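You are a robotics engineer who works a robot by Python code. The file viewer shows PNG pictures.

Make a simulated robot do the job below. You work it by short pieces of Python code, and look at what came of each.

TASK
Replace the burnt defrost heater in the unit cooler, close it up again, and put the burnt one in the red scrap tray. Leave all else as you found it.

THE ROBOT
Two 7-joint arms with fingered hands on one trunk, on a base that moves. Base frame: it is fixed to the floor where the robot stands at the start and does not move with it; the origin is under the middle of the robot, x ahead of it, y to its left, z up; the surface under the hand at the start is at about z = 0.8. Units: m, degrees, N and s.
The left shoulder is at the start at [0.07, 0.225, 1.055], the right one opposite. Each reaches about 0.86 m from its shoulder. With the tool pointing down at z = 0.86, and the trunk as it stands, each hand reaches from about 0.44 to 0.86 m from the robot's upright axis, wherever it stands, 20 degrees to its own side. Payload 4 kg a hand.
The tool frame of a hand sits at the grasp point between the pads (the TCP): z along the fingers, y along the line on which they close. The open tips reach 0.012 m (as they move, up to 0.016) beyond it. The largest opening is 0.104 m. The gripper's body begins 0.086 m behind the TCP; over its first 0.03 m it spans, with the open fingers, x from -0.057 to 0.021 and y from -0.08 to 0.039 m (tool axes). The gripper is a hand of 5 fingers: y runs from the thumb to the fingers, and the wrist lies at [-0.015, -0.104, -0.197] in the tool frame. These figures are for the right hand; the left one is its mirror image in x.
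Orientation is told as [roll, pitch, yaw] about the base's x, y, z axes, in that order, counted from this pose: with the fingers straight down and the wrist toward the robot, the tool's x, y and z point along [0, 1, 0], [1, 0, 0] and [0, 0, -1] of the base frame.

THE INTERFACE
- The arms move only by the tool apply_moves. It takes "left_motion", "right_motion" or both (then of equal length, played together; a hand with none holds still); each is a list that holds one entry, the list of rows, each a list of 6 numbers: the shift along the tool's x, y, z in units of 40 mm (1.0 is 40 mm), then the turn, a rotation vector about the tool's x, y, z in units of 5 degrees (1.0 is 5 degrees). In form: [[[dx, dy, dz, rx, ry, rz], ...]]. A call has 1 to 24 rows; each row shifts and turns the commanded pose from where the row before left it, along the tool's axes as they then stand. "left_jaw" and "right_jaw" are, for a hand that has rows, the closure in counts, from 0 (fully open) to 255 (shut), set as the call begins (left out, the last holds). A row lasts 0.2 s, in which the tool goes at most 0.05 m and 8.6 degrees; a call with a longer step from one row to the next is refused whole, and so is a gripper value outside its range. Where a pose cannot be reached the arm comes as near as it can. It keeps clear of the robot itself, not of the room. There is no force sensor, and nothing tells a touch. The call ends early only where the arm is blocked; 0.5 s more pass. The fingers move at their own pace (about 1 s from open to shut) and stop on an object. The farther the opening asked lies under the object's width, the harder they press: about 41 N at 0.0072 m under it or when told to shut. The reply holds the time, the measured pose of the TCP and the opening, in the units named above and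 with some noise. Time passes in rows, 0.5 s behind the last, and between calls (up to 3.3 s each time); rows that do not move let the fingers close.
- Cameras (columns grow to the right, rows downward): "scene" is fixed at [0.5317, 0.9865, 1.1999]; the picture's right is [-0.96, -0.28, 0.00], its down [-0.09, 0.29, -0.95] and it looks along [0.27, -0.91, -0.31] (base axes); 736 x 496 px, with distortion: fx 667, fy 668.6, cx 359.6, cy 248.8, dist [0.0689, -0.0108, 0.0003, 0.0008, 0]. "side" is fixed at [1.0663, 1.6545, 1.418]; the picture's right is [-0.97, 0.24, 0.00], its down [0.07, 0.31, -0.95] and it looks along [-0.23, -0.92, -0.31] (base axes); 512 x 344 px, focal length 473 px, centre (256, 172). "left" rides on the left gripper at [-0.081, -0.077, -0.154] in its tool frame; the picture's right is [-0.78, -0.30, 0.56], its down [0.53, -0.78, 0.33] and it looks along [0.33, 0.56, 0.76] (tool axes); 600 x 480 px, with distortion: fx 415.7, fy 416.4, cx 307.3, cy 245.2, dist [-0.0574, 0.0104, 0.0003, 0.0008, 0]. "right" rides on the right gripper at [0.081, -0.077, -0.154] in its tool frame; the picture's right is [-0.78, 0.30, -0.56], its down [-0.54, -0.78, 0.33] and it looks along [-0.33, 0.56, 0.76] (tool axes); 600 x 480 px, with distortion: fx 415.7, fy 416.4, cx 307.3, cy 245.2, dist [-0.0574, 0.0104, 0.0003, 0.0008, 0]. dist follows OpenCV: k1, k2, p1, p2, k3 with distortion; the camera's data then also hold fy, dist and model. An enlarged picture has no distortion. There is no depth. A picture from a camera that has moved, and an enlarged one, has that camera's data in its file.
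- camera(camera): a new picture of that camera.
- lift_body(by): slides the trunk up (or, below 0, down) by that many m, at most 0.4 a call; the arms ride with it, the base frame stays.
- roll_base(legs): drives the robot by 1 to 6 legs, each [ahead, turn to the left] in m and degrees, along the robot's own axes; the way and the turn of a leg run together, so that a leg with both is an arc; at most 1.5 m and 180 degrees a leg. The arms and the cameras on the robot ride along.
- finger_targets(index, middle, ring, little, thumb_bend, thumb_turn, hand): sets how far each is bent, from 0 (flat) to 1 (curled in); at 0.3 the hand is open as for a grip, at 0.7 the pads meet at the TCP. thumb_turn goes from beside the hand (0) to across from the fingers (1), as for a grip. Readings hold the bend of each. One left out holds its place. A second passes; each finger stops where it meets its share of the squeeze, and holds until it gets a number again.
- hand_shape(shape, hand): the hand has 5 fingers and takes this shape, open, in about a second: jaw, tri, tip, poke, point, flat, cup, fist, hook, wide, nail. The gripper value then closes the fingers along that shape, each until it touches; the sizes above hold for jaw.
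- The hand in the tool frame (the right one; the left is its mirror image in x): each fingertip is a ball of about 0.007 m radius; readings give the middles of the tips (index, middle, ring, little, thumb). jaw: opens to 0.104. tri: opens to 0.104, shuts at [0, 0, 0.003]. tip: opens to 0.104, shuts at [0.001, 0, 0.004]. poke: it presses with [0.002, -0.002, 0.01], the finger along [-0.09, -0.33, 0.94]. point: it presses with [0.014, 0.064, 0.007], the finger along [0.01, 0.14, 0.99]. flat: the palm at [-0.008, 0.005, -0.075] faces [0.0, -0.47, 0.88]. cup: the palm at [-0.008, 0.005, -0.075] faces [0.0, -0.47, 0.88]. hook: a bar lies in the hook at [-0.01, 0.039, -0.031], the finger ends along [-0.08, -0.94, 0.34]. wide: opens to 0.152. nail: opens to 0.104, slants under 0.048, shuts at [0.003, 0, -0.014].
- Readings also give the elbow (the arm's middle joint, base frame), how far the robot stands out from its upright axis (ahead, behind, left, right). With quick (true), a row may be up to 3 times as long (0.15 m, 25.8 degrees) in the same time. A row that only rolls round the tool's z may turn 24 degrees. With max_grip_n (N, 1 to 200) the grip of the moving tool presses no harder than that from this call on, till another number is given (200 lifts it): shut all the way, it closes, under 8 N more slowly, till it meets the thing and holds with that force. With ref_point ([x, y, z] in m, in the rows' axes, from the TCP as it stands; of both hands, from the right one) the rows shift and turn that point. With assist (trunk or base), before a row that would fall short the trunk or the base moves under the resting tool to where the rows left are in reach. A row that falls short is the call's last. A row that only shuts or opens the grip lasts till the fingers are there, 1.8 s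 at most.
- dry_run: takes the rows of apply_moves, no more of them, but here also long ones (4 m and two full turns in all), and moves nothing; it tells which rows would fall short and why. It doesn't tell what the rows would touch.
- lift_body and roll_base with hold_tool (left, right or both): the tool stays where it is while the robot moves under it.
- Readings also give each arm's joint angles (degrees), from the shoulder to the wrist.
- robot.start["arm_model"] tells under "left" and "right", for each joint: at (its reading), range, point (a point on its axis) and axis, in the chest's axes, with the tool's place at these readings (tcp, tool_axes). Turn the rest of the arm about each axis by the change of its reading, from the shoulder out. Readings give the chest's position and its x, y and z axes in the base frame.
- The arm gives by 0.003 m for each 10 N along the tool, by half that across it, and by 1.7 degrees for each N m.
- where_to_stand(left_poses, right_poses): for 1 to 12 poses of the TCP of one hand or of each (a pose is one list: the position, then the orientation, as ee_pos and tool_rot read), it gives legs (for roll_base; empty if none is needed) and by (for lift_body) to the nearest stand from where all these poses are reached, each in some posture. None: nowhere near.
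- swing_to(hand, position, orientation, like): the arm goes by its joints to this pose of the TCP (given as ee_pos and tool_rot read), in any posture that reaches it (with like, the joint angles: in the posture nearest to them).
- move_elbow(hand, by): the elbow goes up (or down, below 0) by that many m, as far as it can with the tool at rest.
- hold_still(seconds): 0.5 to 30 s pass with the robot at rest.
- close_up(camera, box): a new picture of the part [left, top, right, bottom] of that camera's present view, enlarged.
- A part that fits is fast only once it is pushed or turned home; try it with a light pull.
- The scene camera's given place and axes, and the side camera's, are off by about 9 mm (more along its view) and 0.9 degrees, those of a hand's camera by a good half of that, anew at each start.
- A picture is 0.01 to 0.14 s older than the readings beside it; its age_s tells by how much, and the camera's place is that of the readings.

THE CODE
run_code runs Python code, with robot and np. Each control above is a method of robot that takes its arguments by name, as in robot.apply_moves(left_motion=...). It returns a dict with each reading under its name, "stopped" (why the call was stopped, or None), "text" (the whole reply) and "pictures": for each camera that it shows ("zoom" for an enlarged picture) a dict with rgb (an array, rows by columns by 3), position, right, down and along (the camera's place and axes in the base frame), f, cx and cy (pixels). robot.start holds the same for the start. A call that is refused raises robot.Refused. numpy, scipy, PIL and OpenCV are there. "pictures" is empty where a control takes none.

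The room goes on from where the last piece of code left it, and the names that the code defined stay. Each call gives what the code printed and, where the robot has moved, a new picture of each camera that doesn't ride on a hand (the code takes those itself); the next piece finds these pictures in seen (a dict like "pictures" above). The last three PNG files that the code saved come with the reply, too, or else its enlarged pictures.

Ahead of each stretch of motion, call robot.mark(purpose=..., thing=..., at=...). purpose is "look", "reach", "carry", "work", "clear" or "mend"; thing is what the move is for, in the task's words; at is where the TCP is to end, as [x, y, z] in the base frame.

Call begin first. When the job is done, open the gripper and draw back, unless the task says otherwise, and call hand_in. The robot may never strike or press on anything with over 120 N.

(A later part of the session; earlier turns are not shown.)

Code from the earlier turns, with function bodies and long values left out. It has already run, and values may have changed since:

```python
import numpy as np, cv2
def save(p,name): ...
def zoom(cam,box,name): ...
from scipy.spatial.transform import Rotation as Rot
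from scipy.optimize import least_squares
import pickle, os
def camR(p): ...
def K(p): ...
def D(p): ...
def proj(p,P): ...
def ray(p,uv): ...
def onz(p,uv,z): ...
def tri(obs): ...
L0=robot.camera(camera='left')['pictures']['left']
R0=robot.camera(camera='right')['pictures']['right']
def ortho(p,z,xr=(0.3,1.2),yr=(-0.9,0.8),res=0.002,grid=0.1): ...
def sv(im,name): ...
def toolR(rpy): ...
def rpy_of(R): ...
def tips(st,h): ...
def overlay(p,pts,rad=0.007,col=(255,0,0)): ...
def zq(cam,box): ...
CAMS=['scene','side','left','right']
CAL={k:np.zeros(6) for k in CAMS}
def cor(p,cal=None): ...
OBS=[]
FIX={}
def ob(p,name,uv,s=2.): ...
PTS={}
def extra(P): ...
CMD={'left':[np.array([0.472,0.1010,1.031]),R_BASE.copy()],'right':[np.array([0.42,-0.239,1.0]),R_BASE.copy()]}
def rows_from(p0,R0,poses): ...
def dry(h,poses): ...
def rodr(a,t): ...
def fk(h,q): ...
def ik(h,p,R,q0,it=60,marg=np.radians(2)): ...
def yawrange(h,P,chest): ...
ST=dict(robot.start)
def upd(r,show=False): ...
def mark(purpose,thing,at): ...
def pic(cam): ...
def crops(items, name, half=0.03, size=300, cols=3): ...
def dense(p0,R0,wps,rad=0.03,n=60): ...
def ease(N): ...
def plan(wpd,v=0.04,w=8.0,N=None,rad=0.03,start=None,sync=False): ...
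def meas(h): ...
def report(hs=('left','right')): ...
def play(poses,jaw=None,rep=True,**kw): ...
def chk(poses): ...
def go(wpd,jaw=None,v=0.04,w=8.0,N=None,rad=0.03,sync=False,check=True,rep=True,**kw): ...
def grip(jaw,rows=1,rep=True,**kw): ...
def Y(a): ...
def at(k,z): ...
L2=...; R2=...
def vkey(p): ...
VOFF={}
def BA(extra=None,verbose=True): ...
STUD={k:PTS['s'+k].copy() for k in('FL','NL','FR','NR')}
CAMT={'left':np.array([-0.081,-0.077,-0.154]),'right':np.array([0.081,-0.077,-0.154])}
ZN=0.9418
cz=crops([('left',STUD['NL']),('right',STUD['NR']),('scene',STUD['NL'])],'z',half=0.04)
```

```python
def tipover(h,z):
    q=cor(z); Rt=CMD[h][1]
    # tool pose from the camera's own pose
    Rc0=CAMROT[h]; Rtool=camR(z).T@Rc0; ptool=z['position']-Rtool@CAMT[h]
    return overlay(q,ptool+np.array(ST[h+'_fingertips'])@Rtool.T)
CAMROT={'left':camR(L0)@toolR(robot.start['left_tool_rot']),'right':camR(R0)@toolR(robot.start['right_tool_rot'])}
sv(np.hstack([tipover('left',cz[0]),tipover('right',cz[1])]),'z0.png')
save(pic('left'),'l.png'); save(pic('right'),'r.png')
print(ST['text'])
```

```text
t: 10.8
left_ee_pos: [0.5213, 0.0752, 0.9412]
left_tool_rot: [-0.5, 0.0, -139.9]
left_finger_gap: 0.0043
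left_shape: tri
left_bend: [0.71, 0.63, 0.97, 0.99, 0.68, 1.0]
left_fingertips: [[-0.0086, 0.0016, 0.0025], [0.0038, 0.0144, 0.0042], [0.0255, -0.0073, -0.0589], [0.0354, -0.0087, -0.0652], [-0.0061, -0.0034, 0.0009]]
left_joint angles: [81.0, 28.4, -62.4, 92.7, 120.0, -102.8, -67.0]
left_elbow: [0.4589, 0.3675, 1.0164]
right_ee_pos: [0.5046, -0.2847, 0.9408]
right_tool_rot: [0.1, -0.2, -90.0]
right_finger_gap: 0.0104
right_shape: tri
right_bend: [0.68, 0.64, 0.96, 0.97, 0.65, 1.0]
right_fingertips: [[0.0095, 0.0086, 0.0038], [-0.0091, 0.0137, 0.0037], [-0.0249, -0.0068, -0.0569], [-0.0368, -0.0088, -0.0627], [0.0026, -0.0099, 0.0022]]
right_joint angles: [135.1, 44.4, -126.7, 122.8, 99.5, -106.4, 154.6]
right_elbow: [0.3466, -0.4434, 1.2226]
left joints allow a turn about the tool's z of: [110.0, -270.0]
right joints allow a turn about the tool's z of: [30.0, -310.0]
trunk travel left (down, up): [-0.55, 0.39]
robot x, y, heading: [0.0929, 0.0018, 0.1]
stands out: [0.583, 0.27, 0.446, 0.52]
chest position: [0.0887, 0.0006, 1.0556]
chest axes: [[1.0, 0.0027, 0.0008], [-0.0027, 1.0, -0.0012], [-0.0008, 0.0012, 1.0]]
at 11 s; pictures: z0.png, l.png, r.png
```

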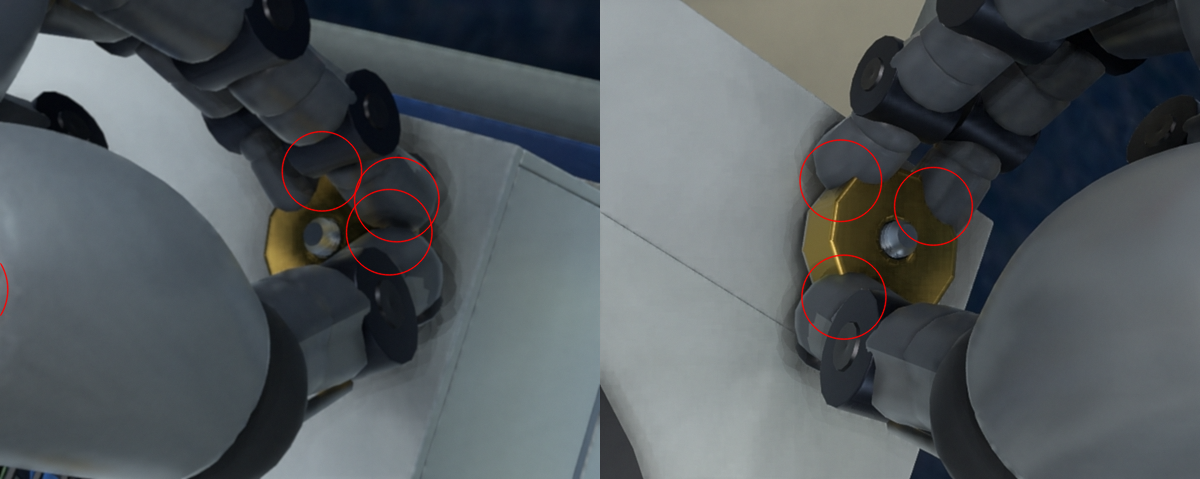

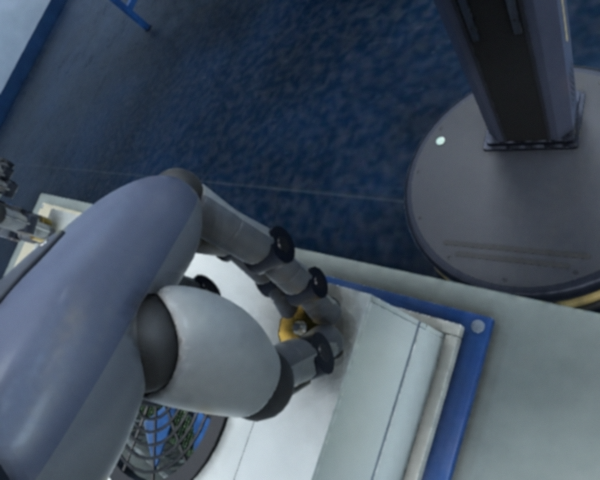

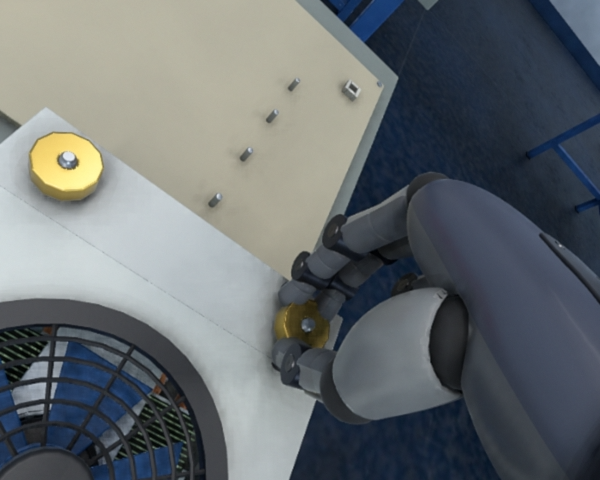

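```python
mark('mend','near thumb nuts',at('NL',ZN))
grip({'left':155,'right':155})
print(ST['left_fingertips'],ST['right_fingertips'])
cz0=crops([('left',STUD['NL']),('right',STUD['NR'])],'y',half=0.04)
sv(np.hstack([tipover('left',cz0[0]),tipover('right',cz0[1])]),'z0.png')
grip({'left':200,'right':200},max_grip_n=15)
print(ST['left_fingertips'],ST['right_fingertips'])
cz=crops([('left',STUD['NL']),('right',STUD['NR'])],'y',half=0.04)
sv(np.hstack([tipover('left',cz[0]),tipover('right',cz[1])]),'z1.png')
os.remove('y0.png');os.remove('y1.png')
```

```text
left cmd [0.5246 0.0688 0.9418] [   0.    0. -140.] | err mm [ 0.2  1.  -0.7] deg [0.  0.1 0.3] gap 0.0415 q [81.0, 28.0, -62.5, 92.3, 119.7, -102.3, -67.2]
right cmd [ 0.5021 -0.2882  0.9418] [  0.   0. -90.] | err mm [ 1.5  1.2 -2.2] deg [0. 0. 0.] gap 0.0415 q [135.0, 44.4, -126.7, 122.9, 99.7, -106.4, 154.6]
[[-0.0094, 0.0282, 0.004], [0.0093, 0.0271, 0.0039], [0.0255, -0.0078, -0.0545], [0.037, -0.0077, -0.0624], [0.0003, -0.0296, 0.003]] [[0.0099, 0.0267, 0.0037], [-0.009, 0.0271, 0.0037], [-0.0245, -0.0085, -0.0553], [-0.036, -0.0079, -0.0628], [0.0003, -0.0292, 0.0032]]
left pred [301.2 238.1] mm/px 0.169
right pred [301.2 238.4] mm/px 0.169
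left cmd [0.5246 0.0688 0.9418] [   0.    0. -140.] | err mm [-0.5  1.2 -1.1] deg [-0.1  0.1  0.3] gap 0.0227 q [81.1, 28.0, -62.4, 92.3, 119.7, -102.3, -67.2]
right cmd [ 0.5021 -0.2882  0.9418] [  0.   0. -90.] | err mm [ 1.1  0.4 -0.6] deg [0. 0. 0.] gap 0.0234 q [135.0, 44.5, -126.7, 123.1, 99.7, -106.5, 154.6]
[[-0.0098, 0.0184, 0.0042], [0.0092, 0.0186, 0.0043], [0.0255, -0.0078, -0.0545], [0.0362, -0.0084, -0.0618], [0.0005, -0.0187, 0.0035]] [[0.0087, 0.0162, 0.0042], [-0.0089, 0.0186, 0.005], [-0.025, -0.0068, -0.0553], [-0.036, -0.0079, -0.0628], [0.0004, -0.0194, 0.0038]]
left pred [301.6 238.4] mm/px 0.169
right pred [302.8 238.1] mm/px 0.169
at 14 s; pictures: scene, side, z0.png, z1.png
```

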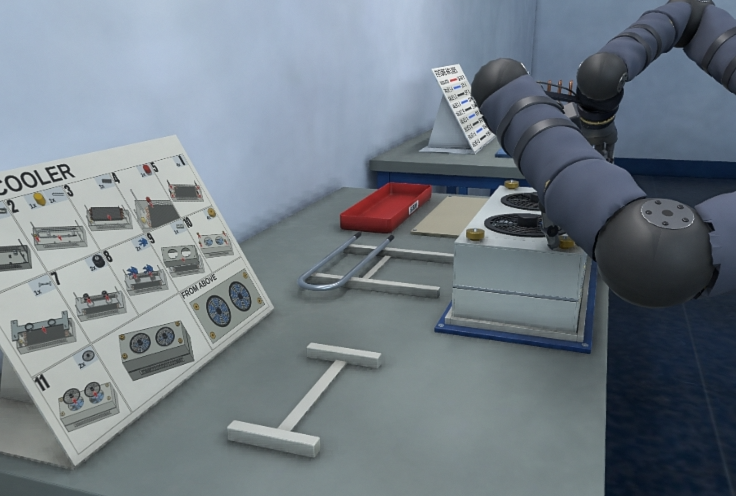

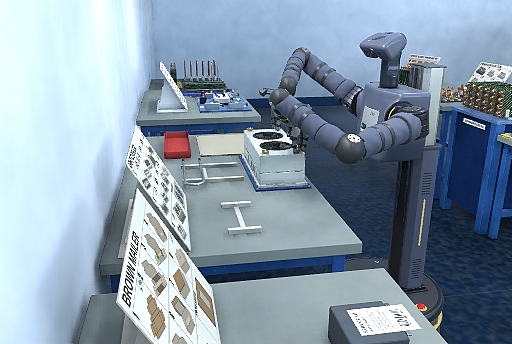

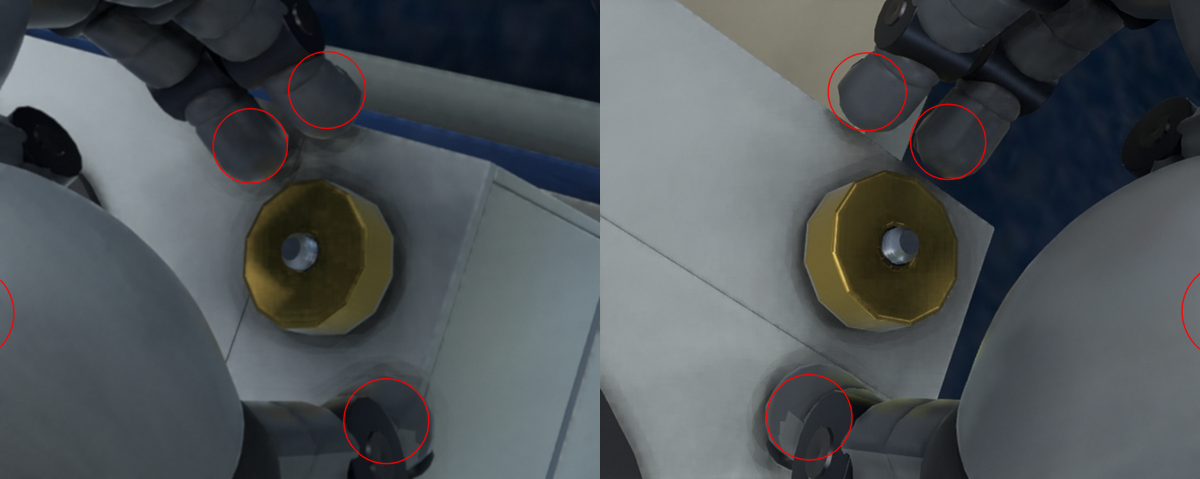

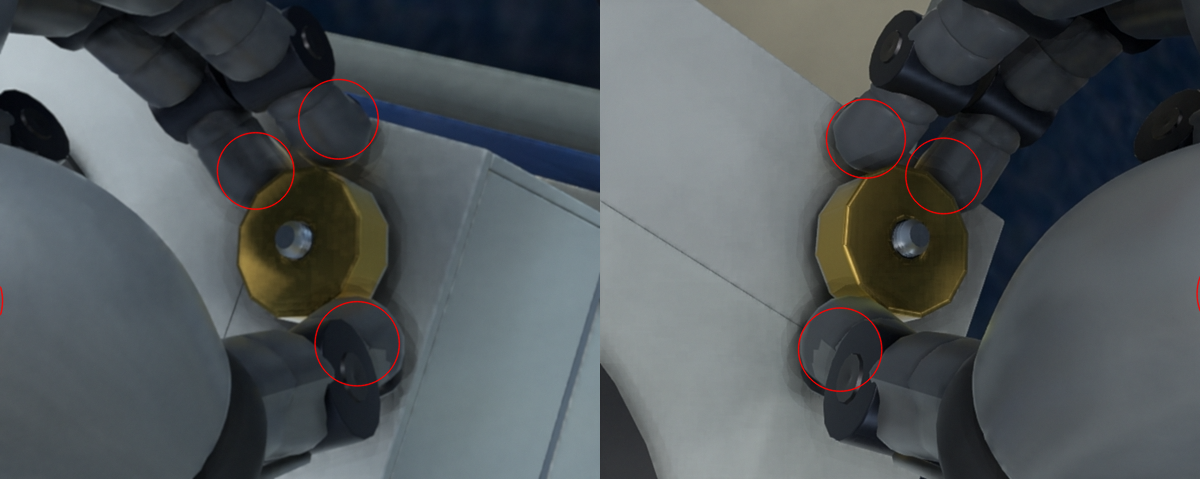

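```python
YAW={'left':-140.,'right':-90.}
def roll(d,jaw=None,lead=0,rep=True,**kw):
    n=int(np.ceil(max(abs(x) for x in d.values())/23.9)); poses={}
    for h,a in d.items():
        p,R=CMD[h]; poses[h]=[(p,R)]*lead+[(p,Rot.from_euler('z',a*(i+1)/n,degrees=True).as_matrix()@R) for i in range(n)]
    ok=play(poses,jaw,rep,**kw)
    for h,a in d.items(): YAW[h]+=a
    if not ok: raise RuntimeError('roll stopped')
def nutview(hk,name='z0.png',half=0.03):
    ims=[];zs_=[]
    for h,k in hk:
        p=cor(pic(h)); P=CMD[h][0]+CMD[h][1]@np.array([0,0,0.002]); 
        box=[262,285,342,349] if h=='left' else [268,285,348,349]
        box=[box[0]-10,box[1]-2,box[2]+10,box[3]+14]
        z=zq(h,box); zs_.append(z); ims.append(np.asarray(z['rgb']).astype(np.uint8))
    sv(np.hstack(ims),name); return zs_
nutview([('left','NL'),('right','NR')],'z0.png')
mark('work','near thumb nuts',at('NL',ZN))
roll({'left':45,'right':45})
nutview([('left','NL'),('right','NR')],'z1.png')
print(ST['left_fingertips'],ST['right_fingertips'])
```

```text
left cmd [0.5246 0.0688 0.9418] [  0.   0. -95.] | err mm [1.9 0.  0.4] deg [-0.1 -0.1  0.1] gap 0.0227 q [79.9, 40.8, -61.8, 109.7, 106.5, -79.5, -26.1]
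right cmd [ 0.5021 -0.2882  0.9418] [  0.   0. -45.] | err mm [ 0.7  0.4 -0.5] deg [ 0.1 -0.1  0.1] gap 0.0234 q [139.4, 60.1, -125.5, 137.4, 78.5, -95.2, 114.4]
[[-0.0087, 0.019, 0.0044], [0.0092, 0.0186, 0.0043], [0.0255, -0.0078, -0.0545], [0.0362, -0.0084, -0.0618], [0.0005, -0.0187, 0.0035]] [[0.0087, 0.0185, 0.0047], [-0.0086, 0.0184, 0.0036], [-0.025, -0.0068, -0.0553], [-0.038, -0.0081, -0.0609], [0.0, -0.0205, 0.0029]]
at 15 s; pictures: scene, side, z0.png, z1.png
```

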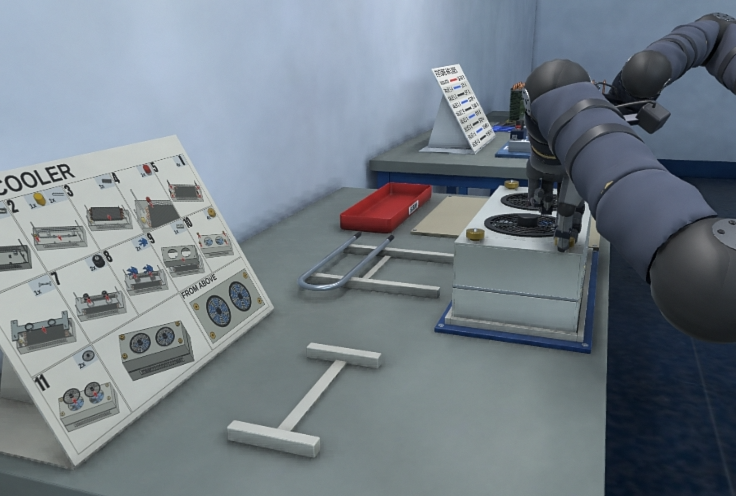

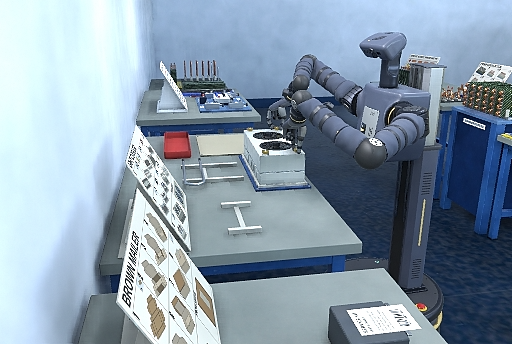

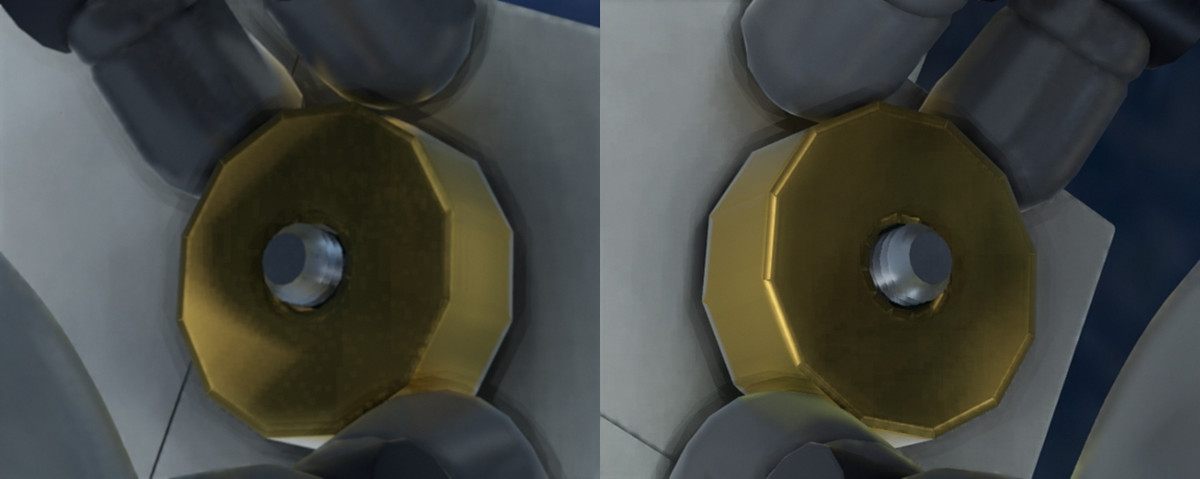

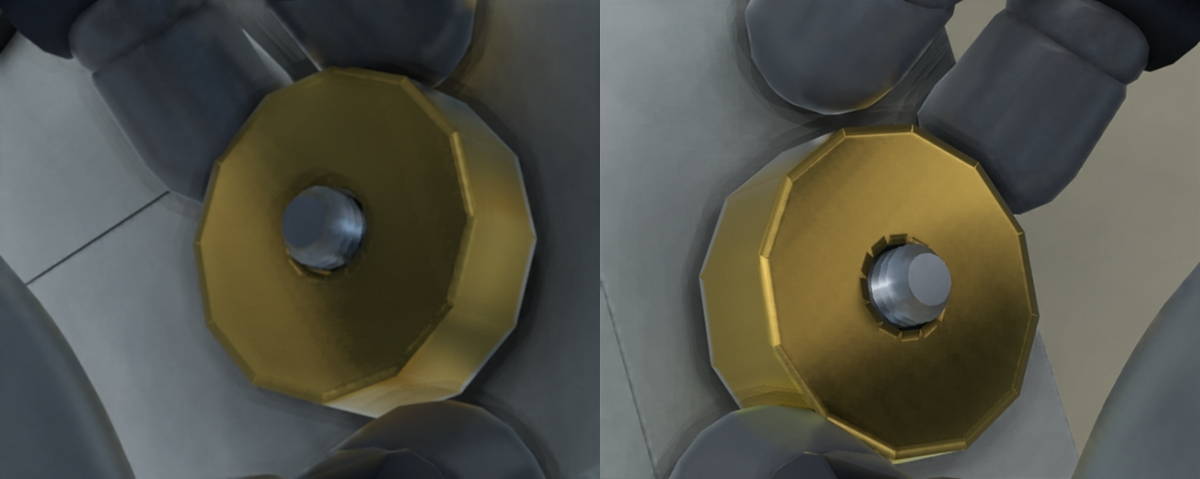

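```python
grip({'left':214,'right':214},max_grip_n=20)
print(ST['left_fingertips'],ST['right_fingertips'])
nutview([('left','NL'),('right','NR')],'z0.png')
roll({'left':45,'right':45})
nutview([('left','NL'),('right','NR')],'z1.png')
print(ST['left_fingertips'],ST['right_fingertips'])
```

```text
left cmd [0.5246 0.0688 0.9418] [  0.   0. -95.] | err mm [ 0.7  1.9 -0.7] deg [-0.1  0.  -0. ] gap 0.0157 q [79.8, 40.8, -61.8, 109.8, 106.5, -79.5, -26.2]
right cmd [ 0.5021 -0.2882  0.9418] [  0.   0. -45.] | err mm [ 0.6  0.5 -1.3] deg [ 0.1 -0.2  0.1] gap 0.0154 q [139.4, 60.0, -125.4, 137.5, 78.4, -95.2, 114.6]
[[-0.0088, 0.0123, 0.0038], [0.0102, 0.0144, 0.0032], [0.025, -0.0075, -0.0607], [0.0345, -0.0075, -0.067], [-0.0006, -0.012, 0.0006]] [[0.0075, 0.0127, 0.003], [-0.008, 0.0143, 0.0026], [-0.0258, -0.0065, -0.0607], [-0.0349, -0.0076, -0.066], [0.0004, -0.0123, 0.0023]]
left cmd [0.5246 0.0688 0.9418] [  0.   0. -50.] | err mm [ 0.4  0.9 -0.3] deg [-0.3  0.   0.1] gap 0.0171 q [84.5, 45.3, -66.9, 126.0, 79.5, -75.5, 30.8]
right cmd [ 0.5021 -0.2882  0.9418] [0. 0. 0.] | err mm [ 0.2  0.3 -1. ] deg [-0.2 -0.1 -0. ] gap 0.0173 q [139.5, 81.3, -122.3, 138.9, 75.7, -75.7, 58.9]
[[-0.0091, 0.0134, 0.0039], [0.0082, 0.0151, 0.0037], [0.0244, -0.006, -0.0598], [0.0359, -0.0084, -0.0652], [0.0008, -0.0146, 0.0021]] [[0.0089, 0.0143, 0.0036], [-0.0092, 0.0142, 0.0023], [-0.0247, -0.006, -0.0613], [-0.0359, -0.0069, -0.0663], [-0.0004, -0.0158, 0.0035]]
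at 17 s; pictures: scene, side, z0.png, z1.png
```

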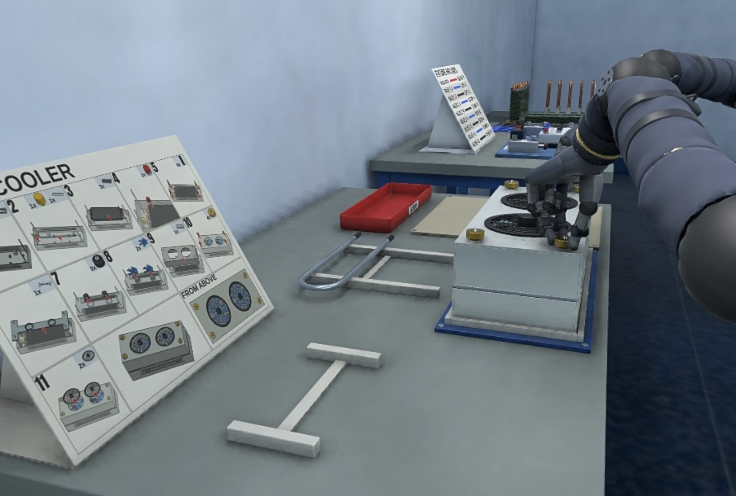

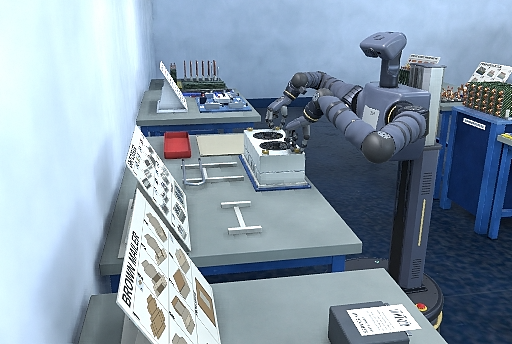

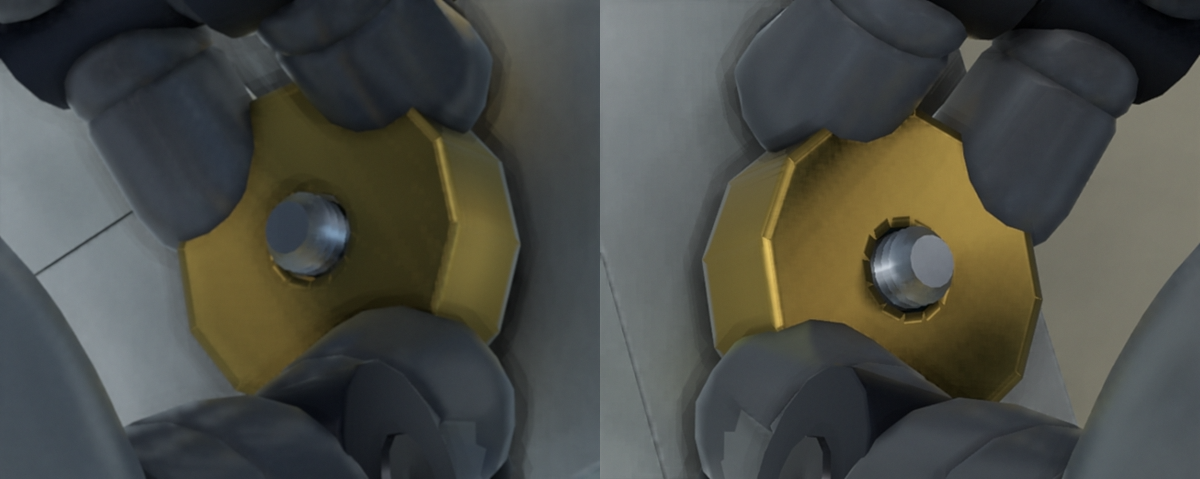

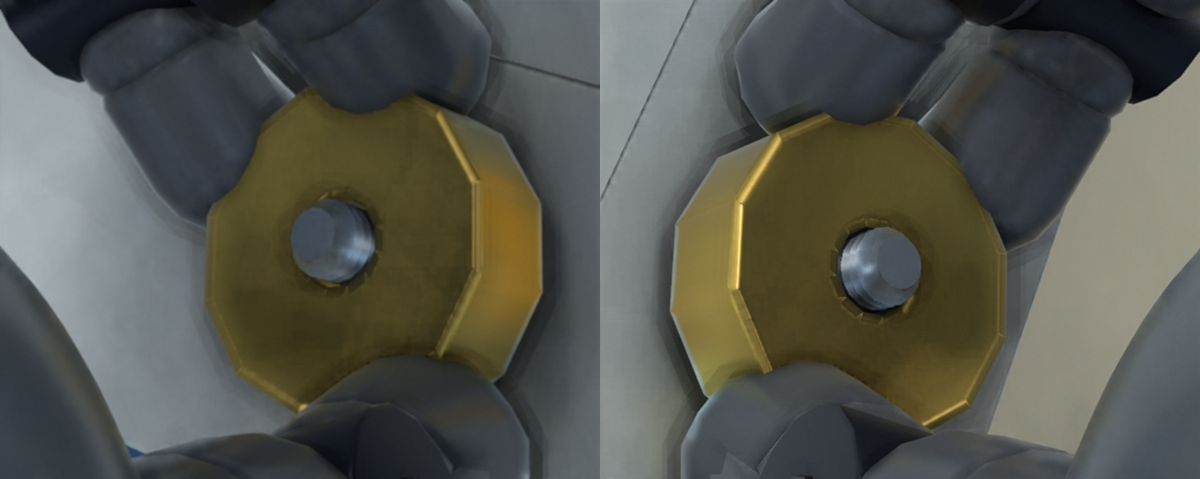

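```python
def nutortho(p,k,z=0.941,half=0.02,res=0.0001):
    c=STUD[k]; im=ortho(cor(p),z,(c[0]-half,c[0]+half),(c[1]-half,c[1]+half),res,None); return im[:400,:400]
def getp(name,cam,i=-1): return [o[0] for o in OBS if o[1]==name and o[0]['cam']==cam][i]
nv=nutview([('left','NL'),('right','NR')],'t.png'); os.remove('t.png')
sv(np.vstack([np.hstack([nutortho(getp('sNL','left',-2),'NL'),nutortho(getp('sNL','left'),'NL'),nutortho(nv[0],'NL')]),np.hstack([nutortho(getp('sNR','right',-2),'NR'),nutortho(getp('sNR','right'),'NR'),nutortho(nv[1],'NR')])]),'o.png')
cz=crops([('scene',STUD['NL'])],'z',half=0.04)
```

```text
scene pred [371.8 254.3] mm/px 0.233
at 17 s; pictures: o.png, z0.png
```

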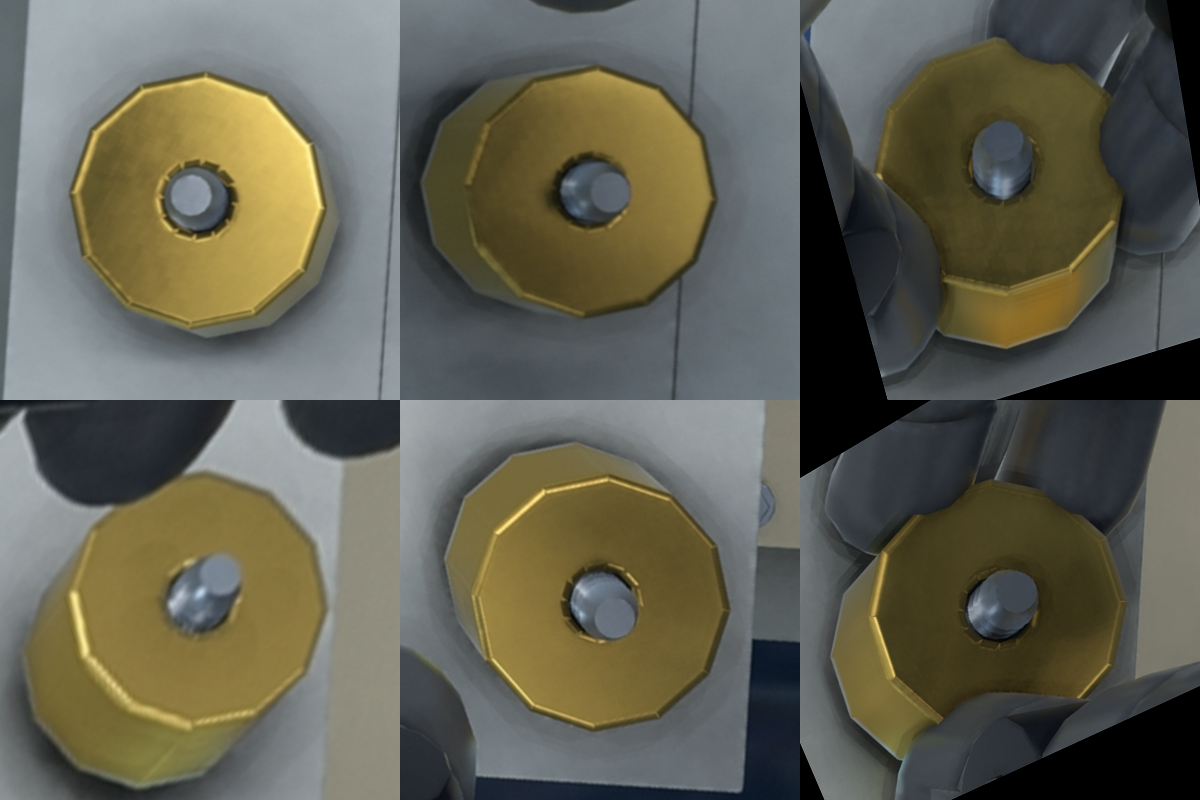

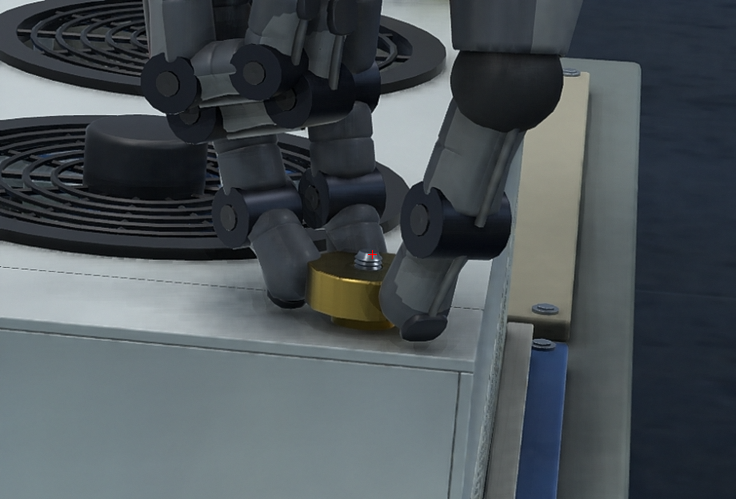

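```python
def fing(hs=('left','right')):
    for h in hs: print(h,ST[h+'_bend'],np.round(np.array(ST[h+'_fingertips'])[[0,1,4]]*1000,1).tolist())
fing()
grip({'left':230,'right':230},max_grip_n=25); fing()
nv0=nutview([('left','NL'),('right','NR')],'z0.png')
roll({'left':45,'right':45}); fing()
nv=nutview([('left','NL'),('right','NR')],'z1.png')
sv(np.vstack([np.hstack([nutortho(nv0[0],'NL'),nutortho(nv[0],'NL')]),np.hstack([nutortho(nv0[1],'NR'),nutortho(nv[1],'NR')])]),'o.png')
```

```text
left [0.64, 0.64, 0.98, 0.99, 0.63, 1.0] [[-9.1, 13.4, 3.9], [8.2, 15.1, 3.7], [0.8, -14.6, 2.1]]
right [0.65, 0.65, 0.99, 1.0, 0.63, 1.0] [[8.9, 14.3, 3.6], [-9.2, 14.2, 2.3], [-0.4, -15.8, 3.5]]
left cmd [0.5246 0.0688 0.9418] [  0.   0. -50.] | err mm [-0.1  1.  -1. ] deg [-0.3  0.   0.1] gap 0.0144 q [84.4, 45.4, -66.9, 126.0, 79.6, -75.5, 30.6]
right cmd [ 0.5021 -0.2882  0.9418] [0. 0. 0.] | err mm [-1.3  0.2 -1. ] deg [-0.1  0.  -0.1] gap 0.0121 q [139.5, 81.5, -122.4, 139.1, 75.7, -75.8, 59.0]
left [0.66, 0.67, 1.0, 1.0, 0.65, 1.0] [[-9.5, 12.9, 4.3], [8.9, 13.4, 3.1], [0.2, -11.8, 2.0]]
right [0.7, 0.7, 1.0, 1.0, 0.65, 1.0] [[8.4, 9.9, 1.5], [-9.8, 9.1, 2.6], [1.2, -11.7, 2.9]]
left cmd [0.5246 0.0688 0.9418] [ 0.  0. -5.] | err mm [-0.3 -0.6  0.5] deg [-0.  -0.1  0.3] gap 0.0095 q [92.6, 34.2, -73.9, 130.4, 65.2, -101.1, 85.2]
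right cmd [ 0.5021 -0.2882  0.9418] [ 0.  0. 45.] | err mm [ 0.3 -1.3 -0.4] deg [ 0.3 -0.3  0.4] gap 0.0086 q [133.3, 86.6, -117.1, 125.8, 105.1, -64.4, -5.9]
left [0.66, 0.68, 1.0, 1.0, 0.66, 1.0] [[-10.7, 11.6, 3.9], [8.7, 11.3, 2.4], [1.4, -12.7, 2.5]]
right [0.67, 0.7, 1.0, 1.0, 0.65, 1.0] [[8.9, 11.4, 4.6], [-9.3, 9.2, 3.1], [1.1, -14.5, 2.6]]
at 19 s; pictures: scene, side, z0.png, z1.png, o.png
```

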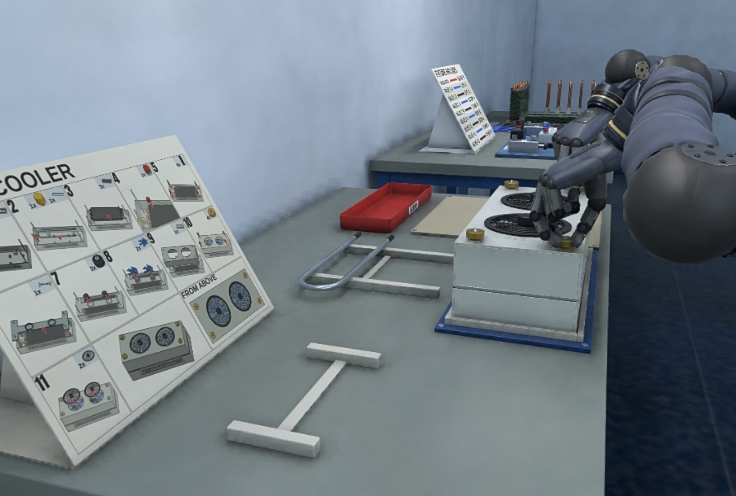

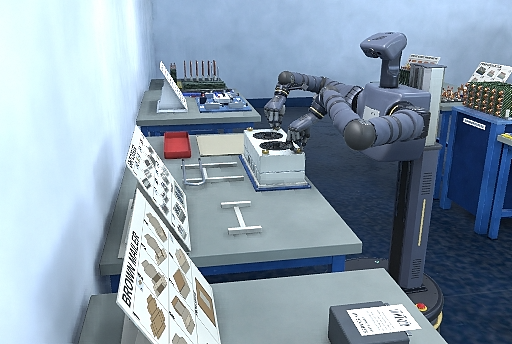

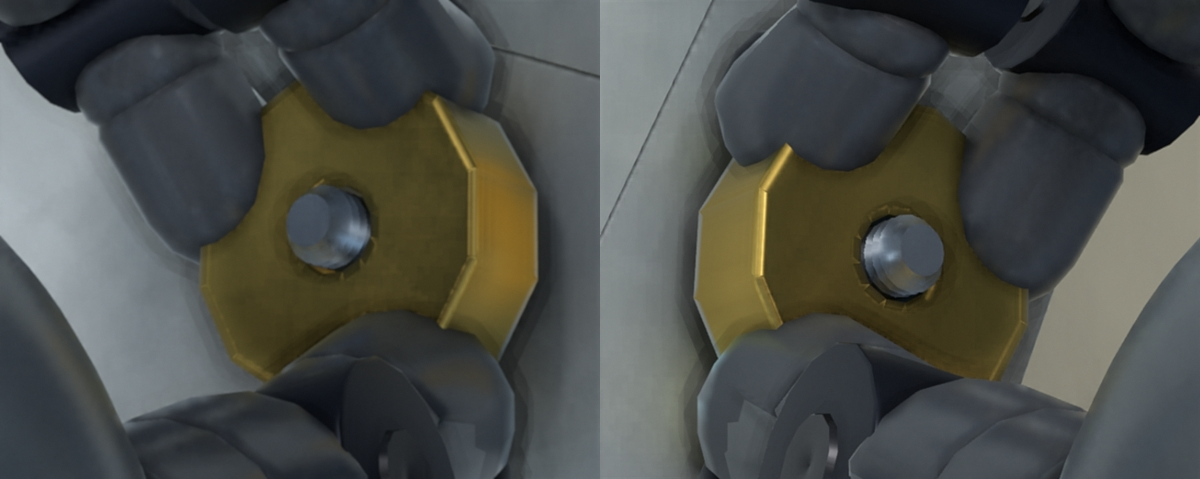

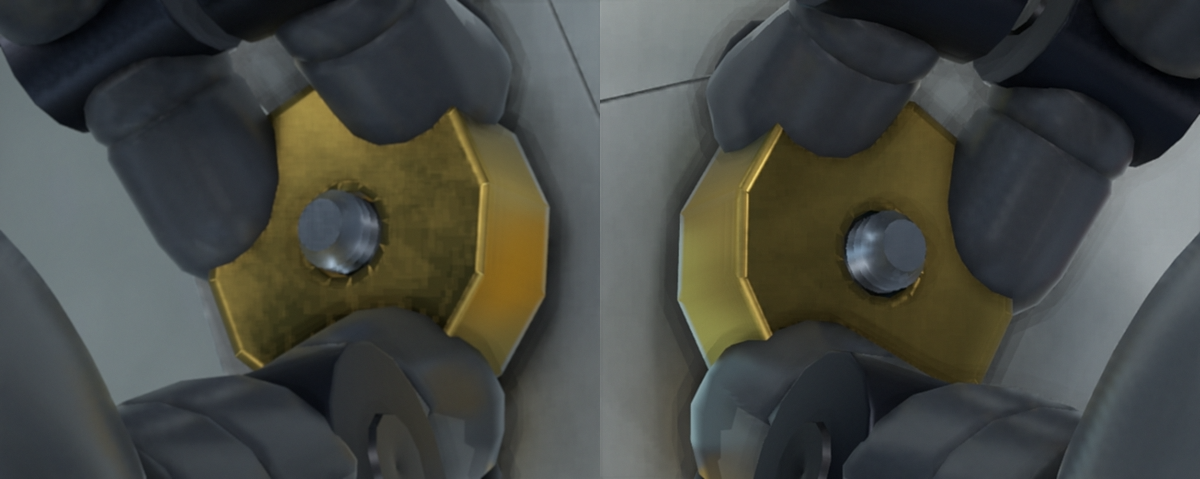

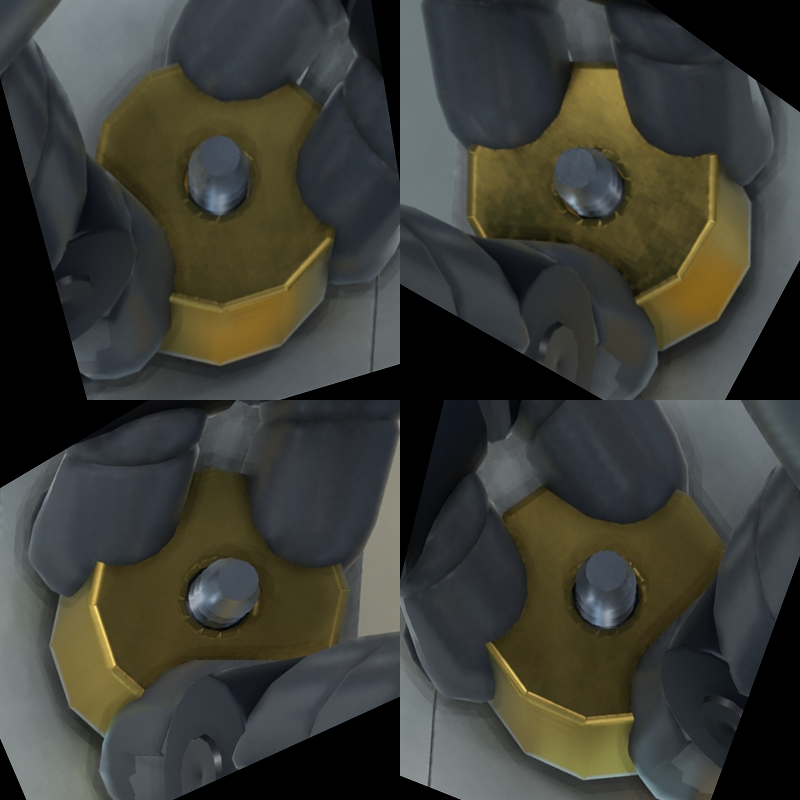

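```python
print([l for l in ST['text'].split('\n') if 'allow' in l])
roll({'left':105,'right':105}); fing()
print([l for l in ST['text'].split('\n') if 'allow' in l])
nv=nutview([('left','NL'),('right','NR')],'z1.png')
cz=crops([('scene',STUD['NL']),('scene',STUD['NR'])],'y',half=0.04)
```

```text
["left joints allow a turn about the tool's z of: [240.0, -130.0]", "right joints allow a turn about the tool's z of: [170.0, -180.0]"]
left cmd [0.5246 0.0688 0.9418] [  0.   0. 100.] | err mm [-2.4 -0.7  0.1] deg [ 0.7 -0.4  0.3] gap 0.0084 q [128.7, 4.0, -119.7, 95.7, 125.0, -103.0, 173.1]
right cmd [ 0.5021 -0.2882  0.9418] [  0.   0. 150.] | err mm [ 0.1 -0.8  0. ] deg [ 0.2 -0.   0.2] gap 0.0094 q [119.1, 56.7, -115.3, 95.5, 139.7, -103.2, -111.7]
left [0.67, 0.7, 1.0, 1.0, 0.66, 1.0] [[-8.7, 10.6, 4.6], [10.2, 9.3, 3.0], [4.0, -13.7, 2.9]]
right [0.67, 0.67, 0.98, 0.99, 0.66, 1.0] [[8.9, 11.4, 4.6], [-9.5, 11.5, 4.1], [0.4, -14.0, 2.7]]
["left joints allow a turn about the tool's z of: [350.0, -30.0]", "right joints allow a turn about the tool's z of: [270.0, -70.0]"]
scene pred [371.8 254.3] mm/px 0.233
scene pred [371.9 253.3] mm/px 0.318
at 21 s; pictures: scene, side, z1.png, y0.png, y1.png
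```

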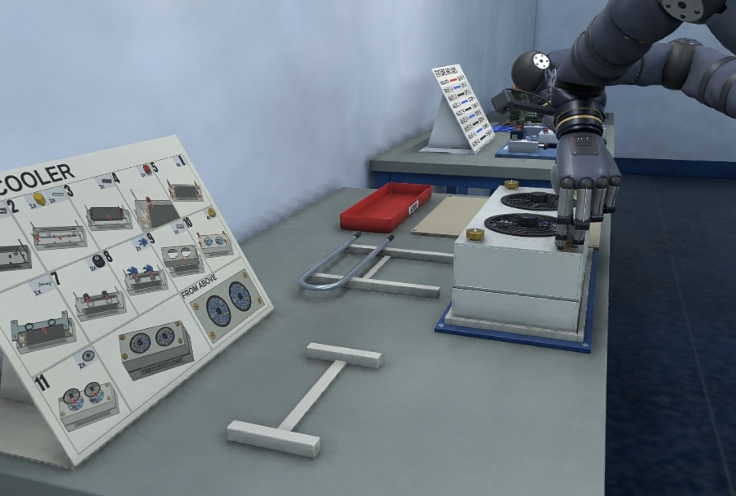

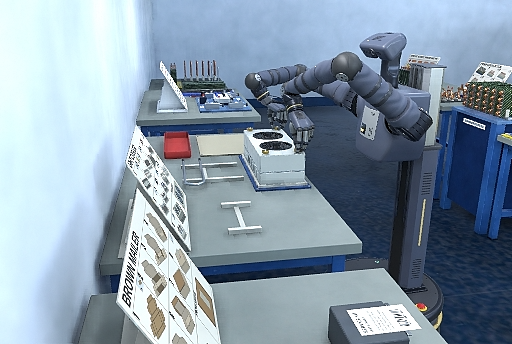

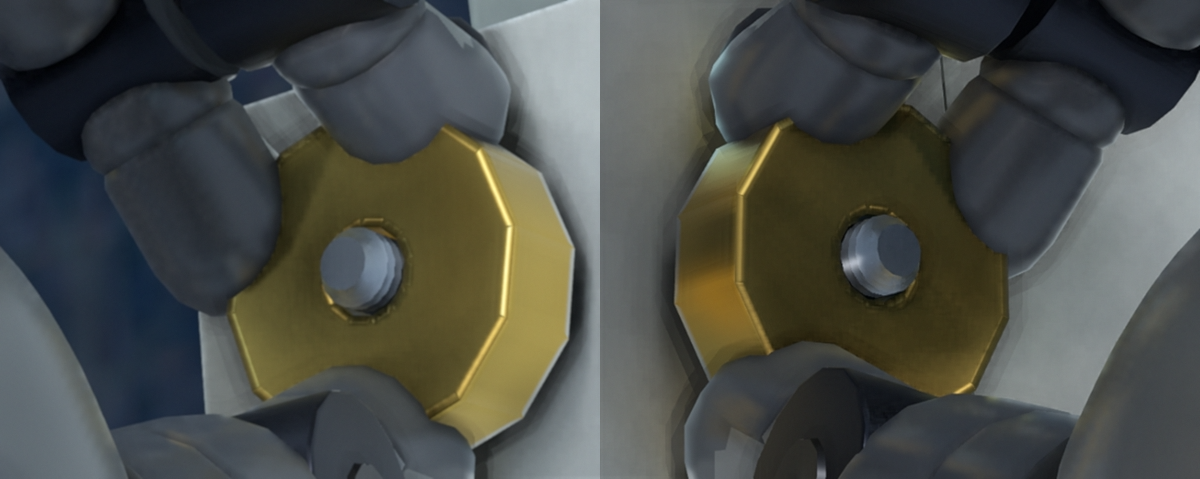

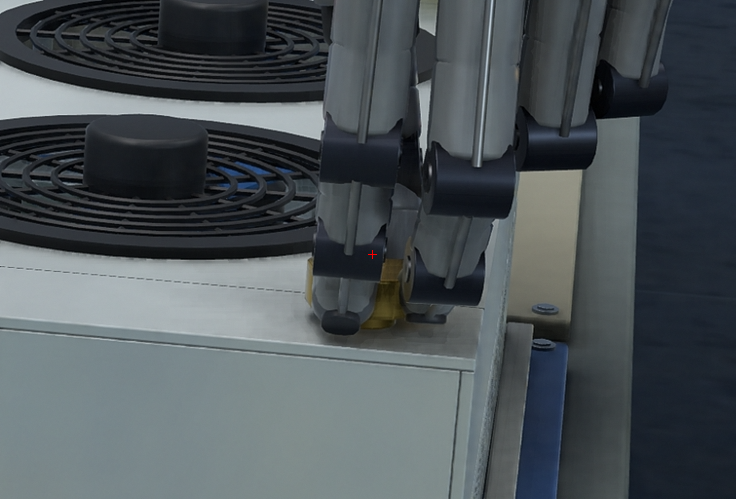

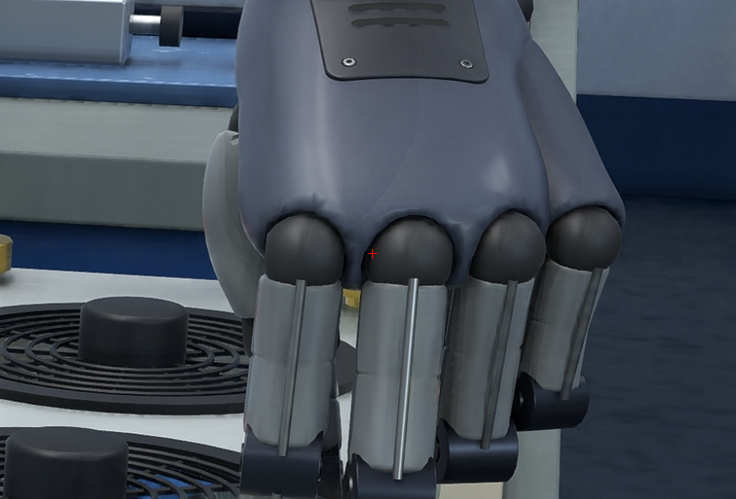

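```python
mark('work','near thumb nuts',at('NL',ZN+0.003))
go({'left':[(at('NL',ZN+0.003),Y(100))],'right':[(at('NR',ZN+0.003),Y(150))]},v=0.004); fing()
nv2=nutview([('left','NL'),('right','NR')],'z1.png')
cz=crops([('scene',STUD['NL'])],'y',half=0.04)
```

```text
left cmd [0.5246 0.0688 0.9448] [  0.   0. 100.] | err mm [ 0.4 -0.2 -1.7] deg [0.3 0.1 0.5] gap 0.0085 q [128.7, 4.3, -119.6, 95.4, 125.2, -103.2, 172.8]
right cmd [ 0.5021 -0.2882  0.9448] [  0.   0. 150.] | err mm [-0.1 -0.9 -3.1] deg [0.  0.2 0.1] gap 0.0071 q [119.3, 56.6, -115.2, 95.6, 139.8, -103.4, -111.1]
left [0.67, 0.67, 0.97, 0.99, 0.67, 1.0] [[-8.7, 10.6, 4.6], [8.2, 10.9, 3.9], [2.9, -16.7, 4.3]]
right [0.66, 0.67, 0.99, 1.0, 0.67, 1.0] [[8.9, 11.4, 4.6], [-9.5, 11.5, 4.1], [0.5, -14.1, 4.2]]
scene pred [371.8 254.3] mm/px 0.233
at 21 s; pictures: scene, side, z1.png, y0.png
```

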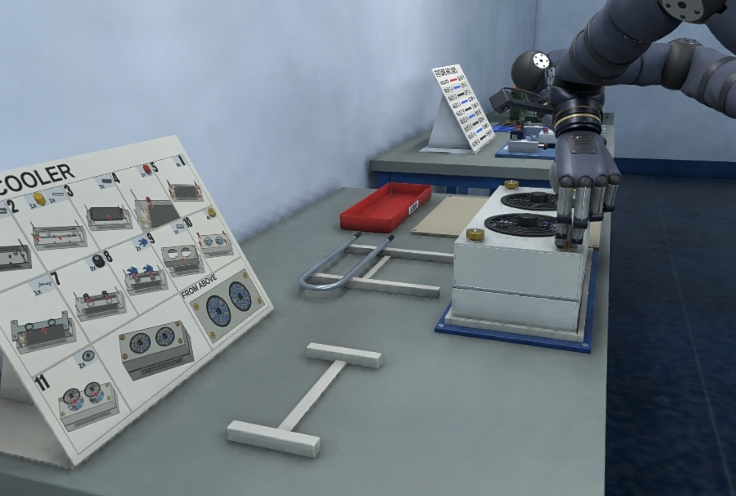

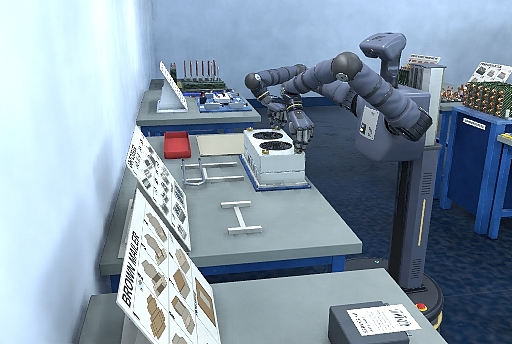

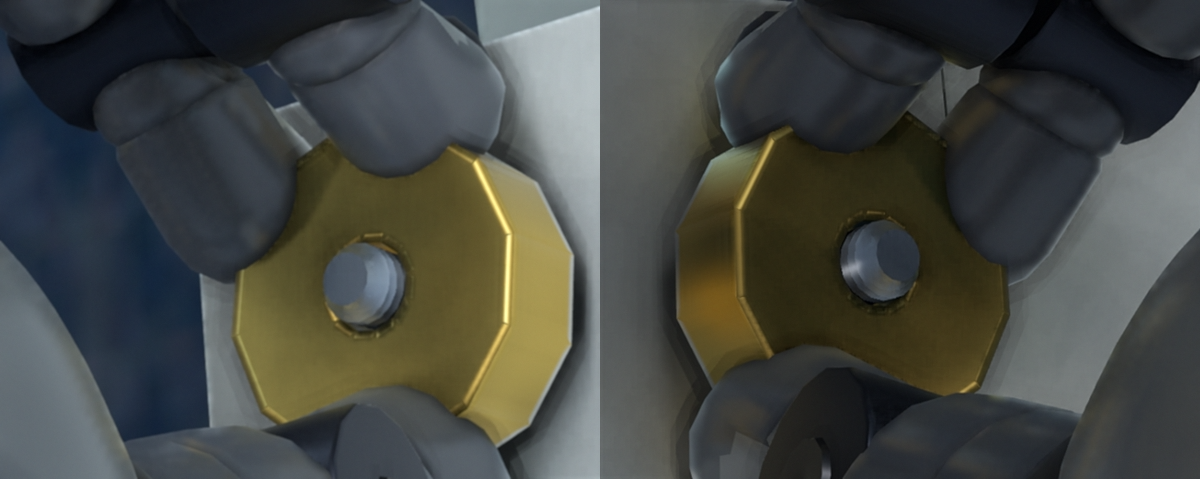

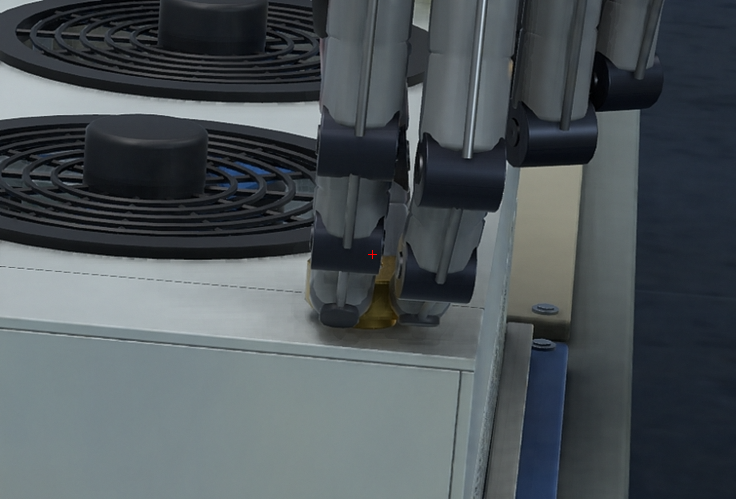

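```python
def back(d,z,ks,jawv=160):
    # open while settling to the grip height, then roll back
    poses={}; n=int(np.ceil(max(abs(x) for x in d.values())/23.9))
    for h,a in d.items():
        p,R=CMD[h]; p2=at(ks[h],z[h] if isinstance(z,dict) else z)
        poses[h]=[(p,R),(p2,R)]+[(p2,Rot.from_euler('z',a*(i+1)/n,degrees=True).as_matrix()@R) for i in range(n)]
        YAW[h]+=a
    if not play(poses,{h:jawv for h in d},rep=False): raise RuntimeError('stopped')
KS={'left':'NL','right':'NR'}
mark('work','near thumb nuts',at('NL',0.9422))
back({'left':-238,'right':-238},0.9422,KS); report()
nv0=nutview([('left','NL'),('right','NR')],'z0.png')
roll({'left':238,'right':238},jaw={'left':228,'right':228},lead=1,max_grip_n=25); fing()
nv=nutview([('left','NL'),('right','NR')],'z1.png')
cz=crops([('scene',STUD['NL'])],'y',half=0.04)
```

```text
left cmd [0.5246 0.0688 0.9422] [   0.    0. -138.] | err mm [-0.9  0.1 -0.4] deg [ 0.   0.1 -0.1] gap 0.0377 q [94.8, 32.1, -81.9, 92.5, 130.8, -90.8, -73.4]
right cmd [ 0.5021 -0.2882  0.9422] [  0.   0. -88.] | err mm [ 0.9  0.2 -0.5] deg [-0.1 -0.2  0. ] gap 0.0386 q [132.2, 46.6, -122.6, 123.9, 97.5, -109.2, 153.4]
left cmd [0.5246 0.0688 0.9422] [  0.   0. 100.] | err mm [ 2.8 -0.6  0.4] deg [-0.2 -0.2  0.3] gap 0.0125 q [128.8, 4.3, -119.9, 95.3, 125.1, -102.5, 172.4]
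right cmd [ 0.5021 -0.2882  0.9422] [  0.   0. 150.] | err mm [0.1 0.9 1.1] deg [0.1 0.3 0.4] gap 0.0103 q [117.7, 56.8, -113.3, 95.5, 139.2, -103.8, -110.7]
left [0.69, 0.67, 1.0, 1.0, 0.65, 1.0] [[-8.2, 10.1, 2.9], [9.0, 11.8, 2.8], [-4.5, -13.4, 3.4]]
right [0.65, 0.68, 1.0, 1.0, 0.65, 1.0] [[8.7, 12.0, 5.3], [-8.5, 11.3, 4.4], [0.1, -14.5, 2.8]]
scene pred [371.8 254.3] mm/px 0.233
at 29 s; pictures: scene, side, z0.png, z1.png, y0.png
```

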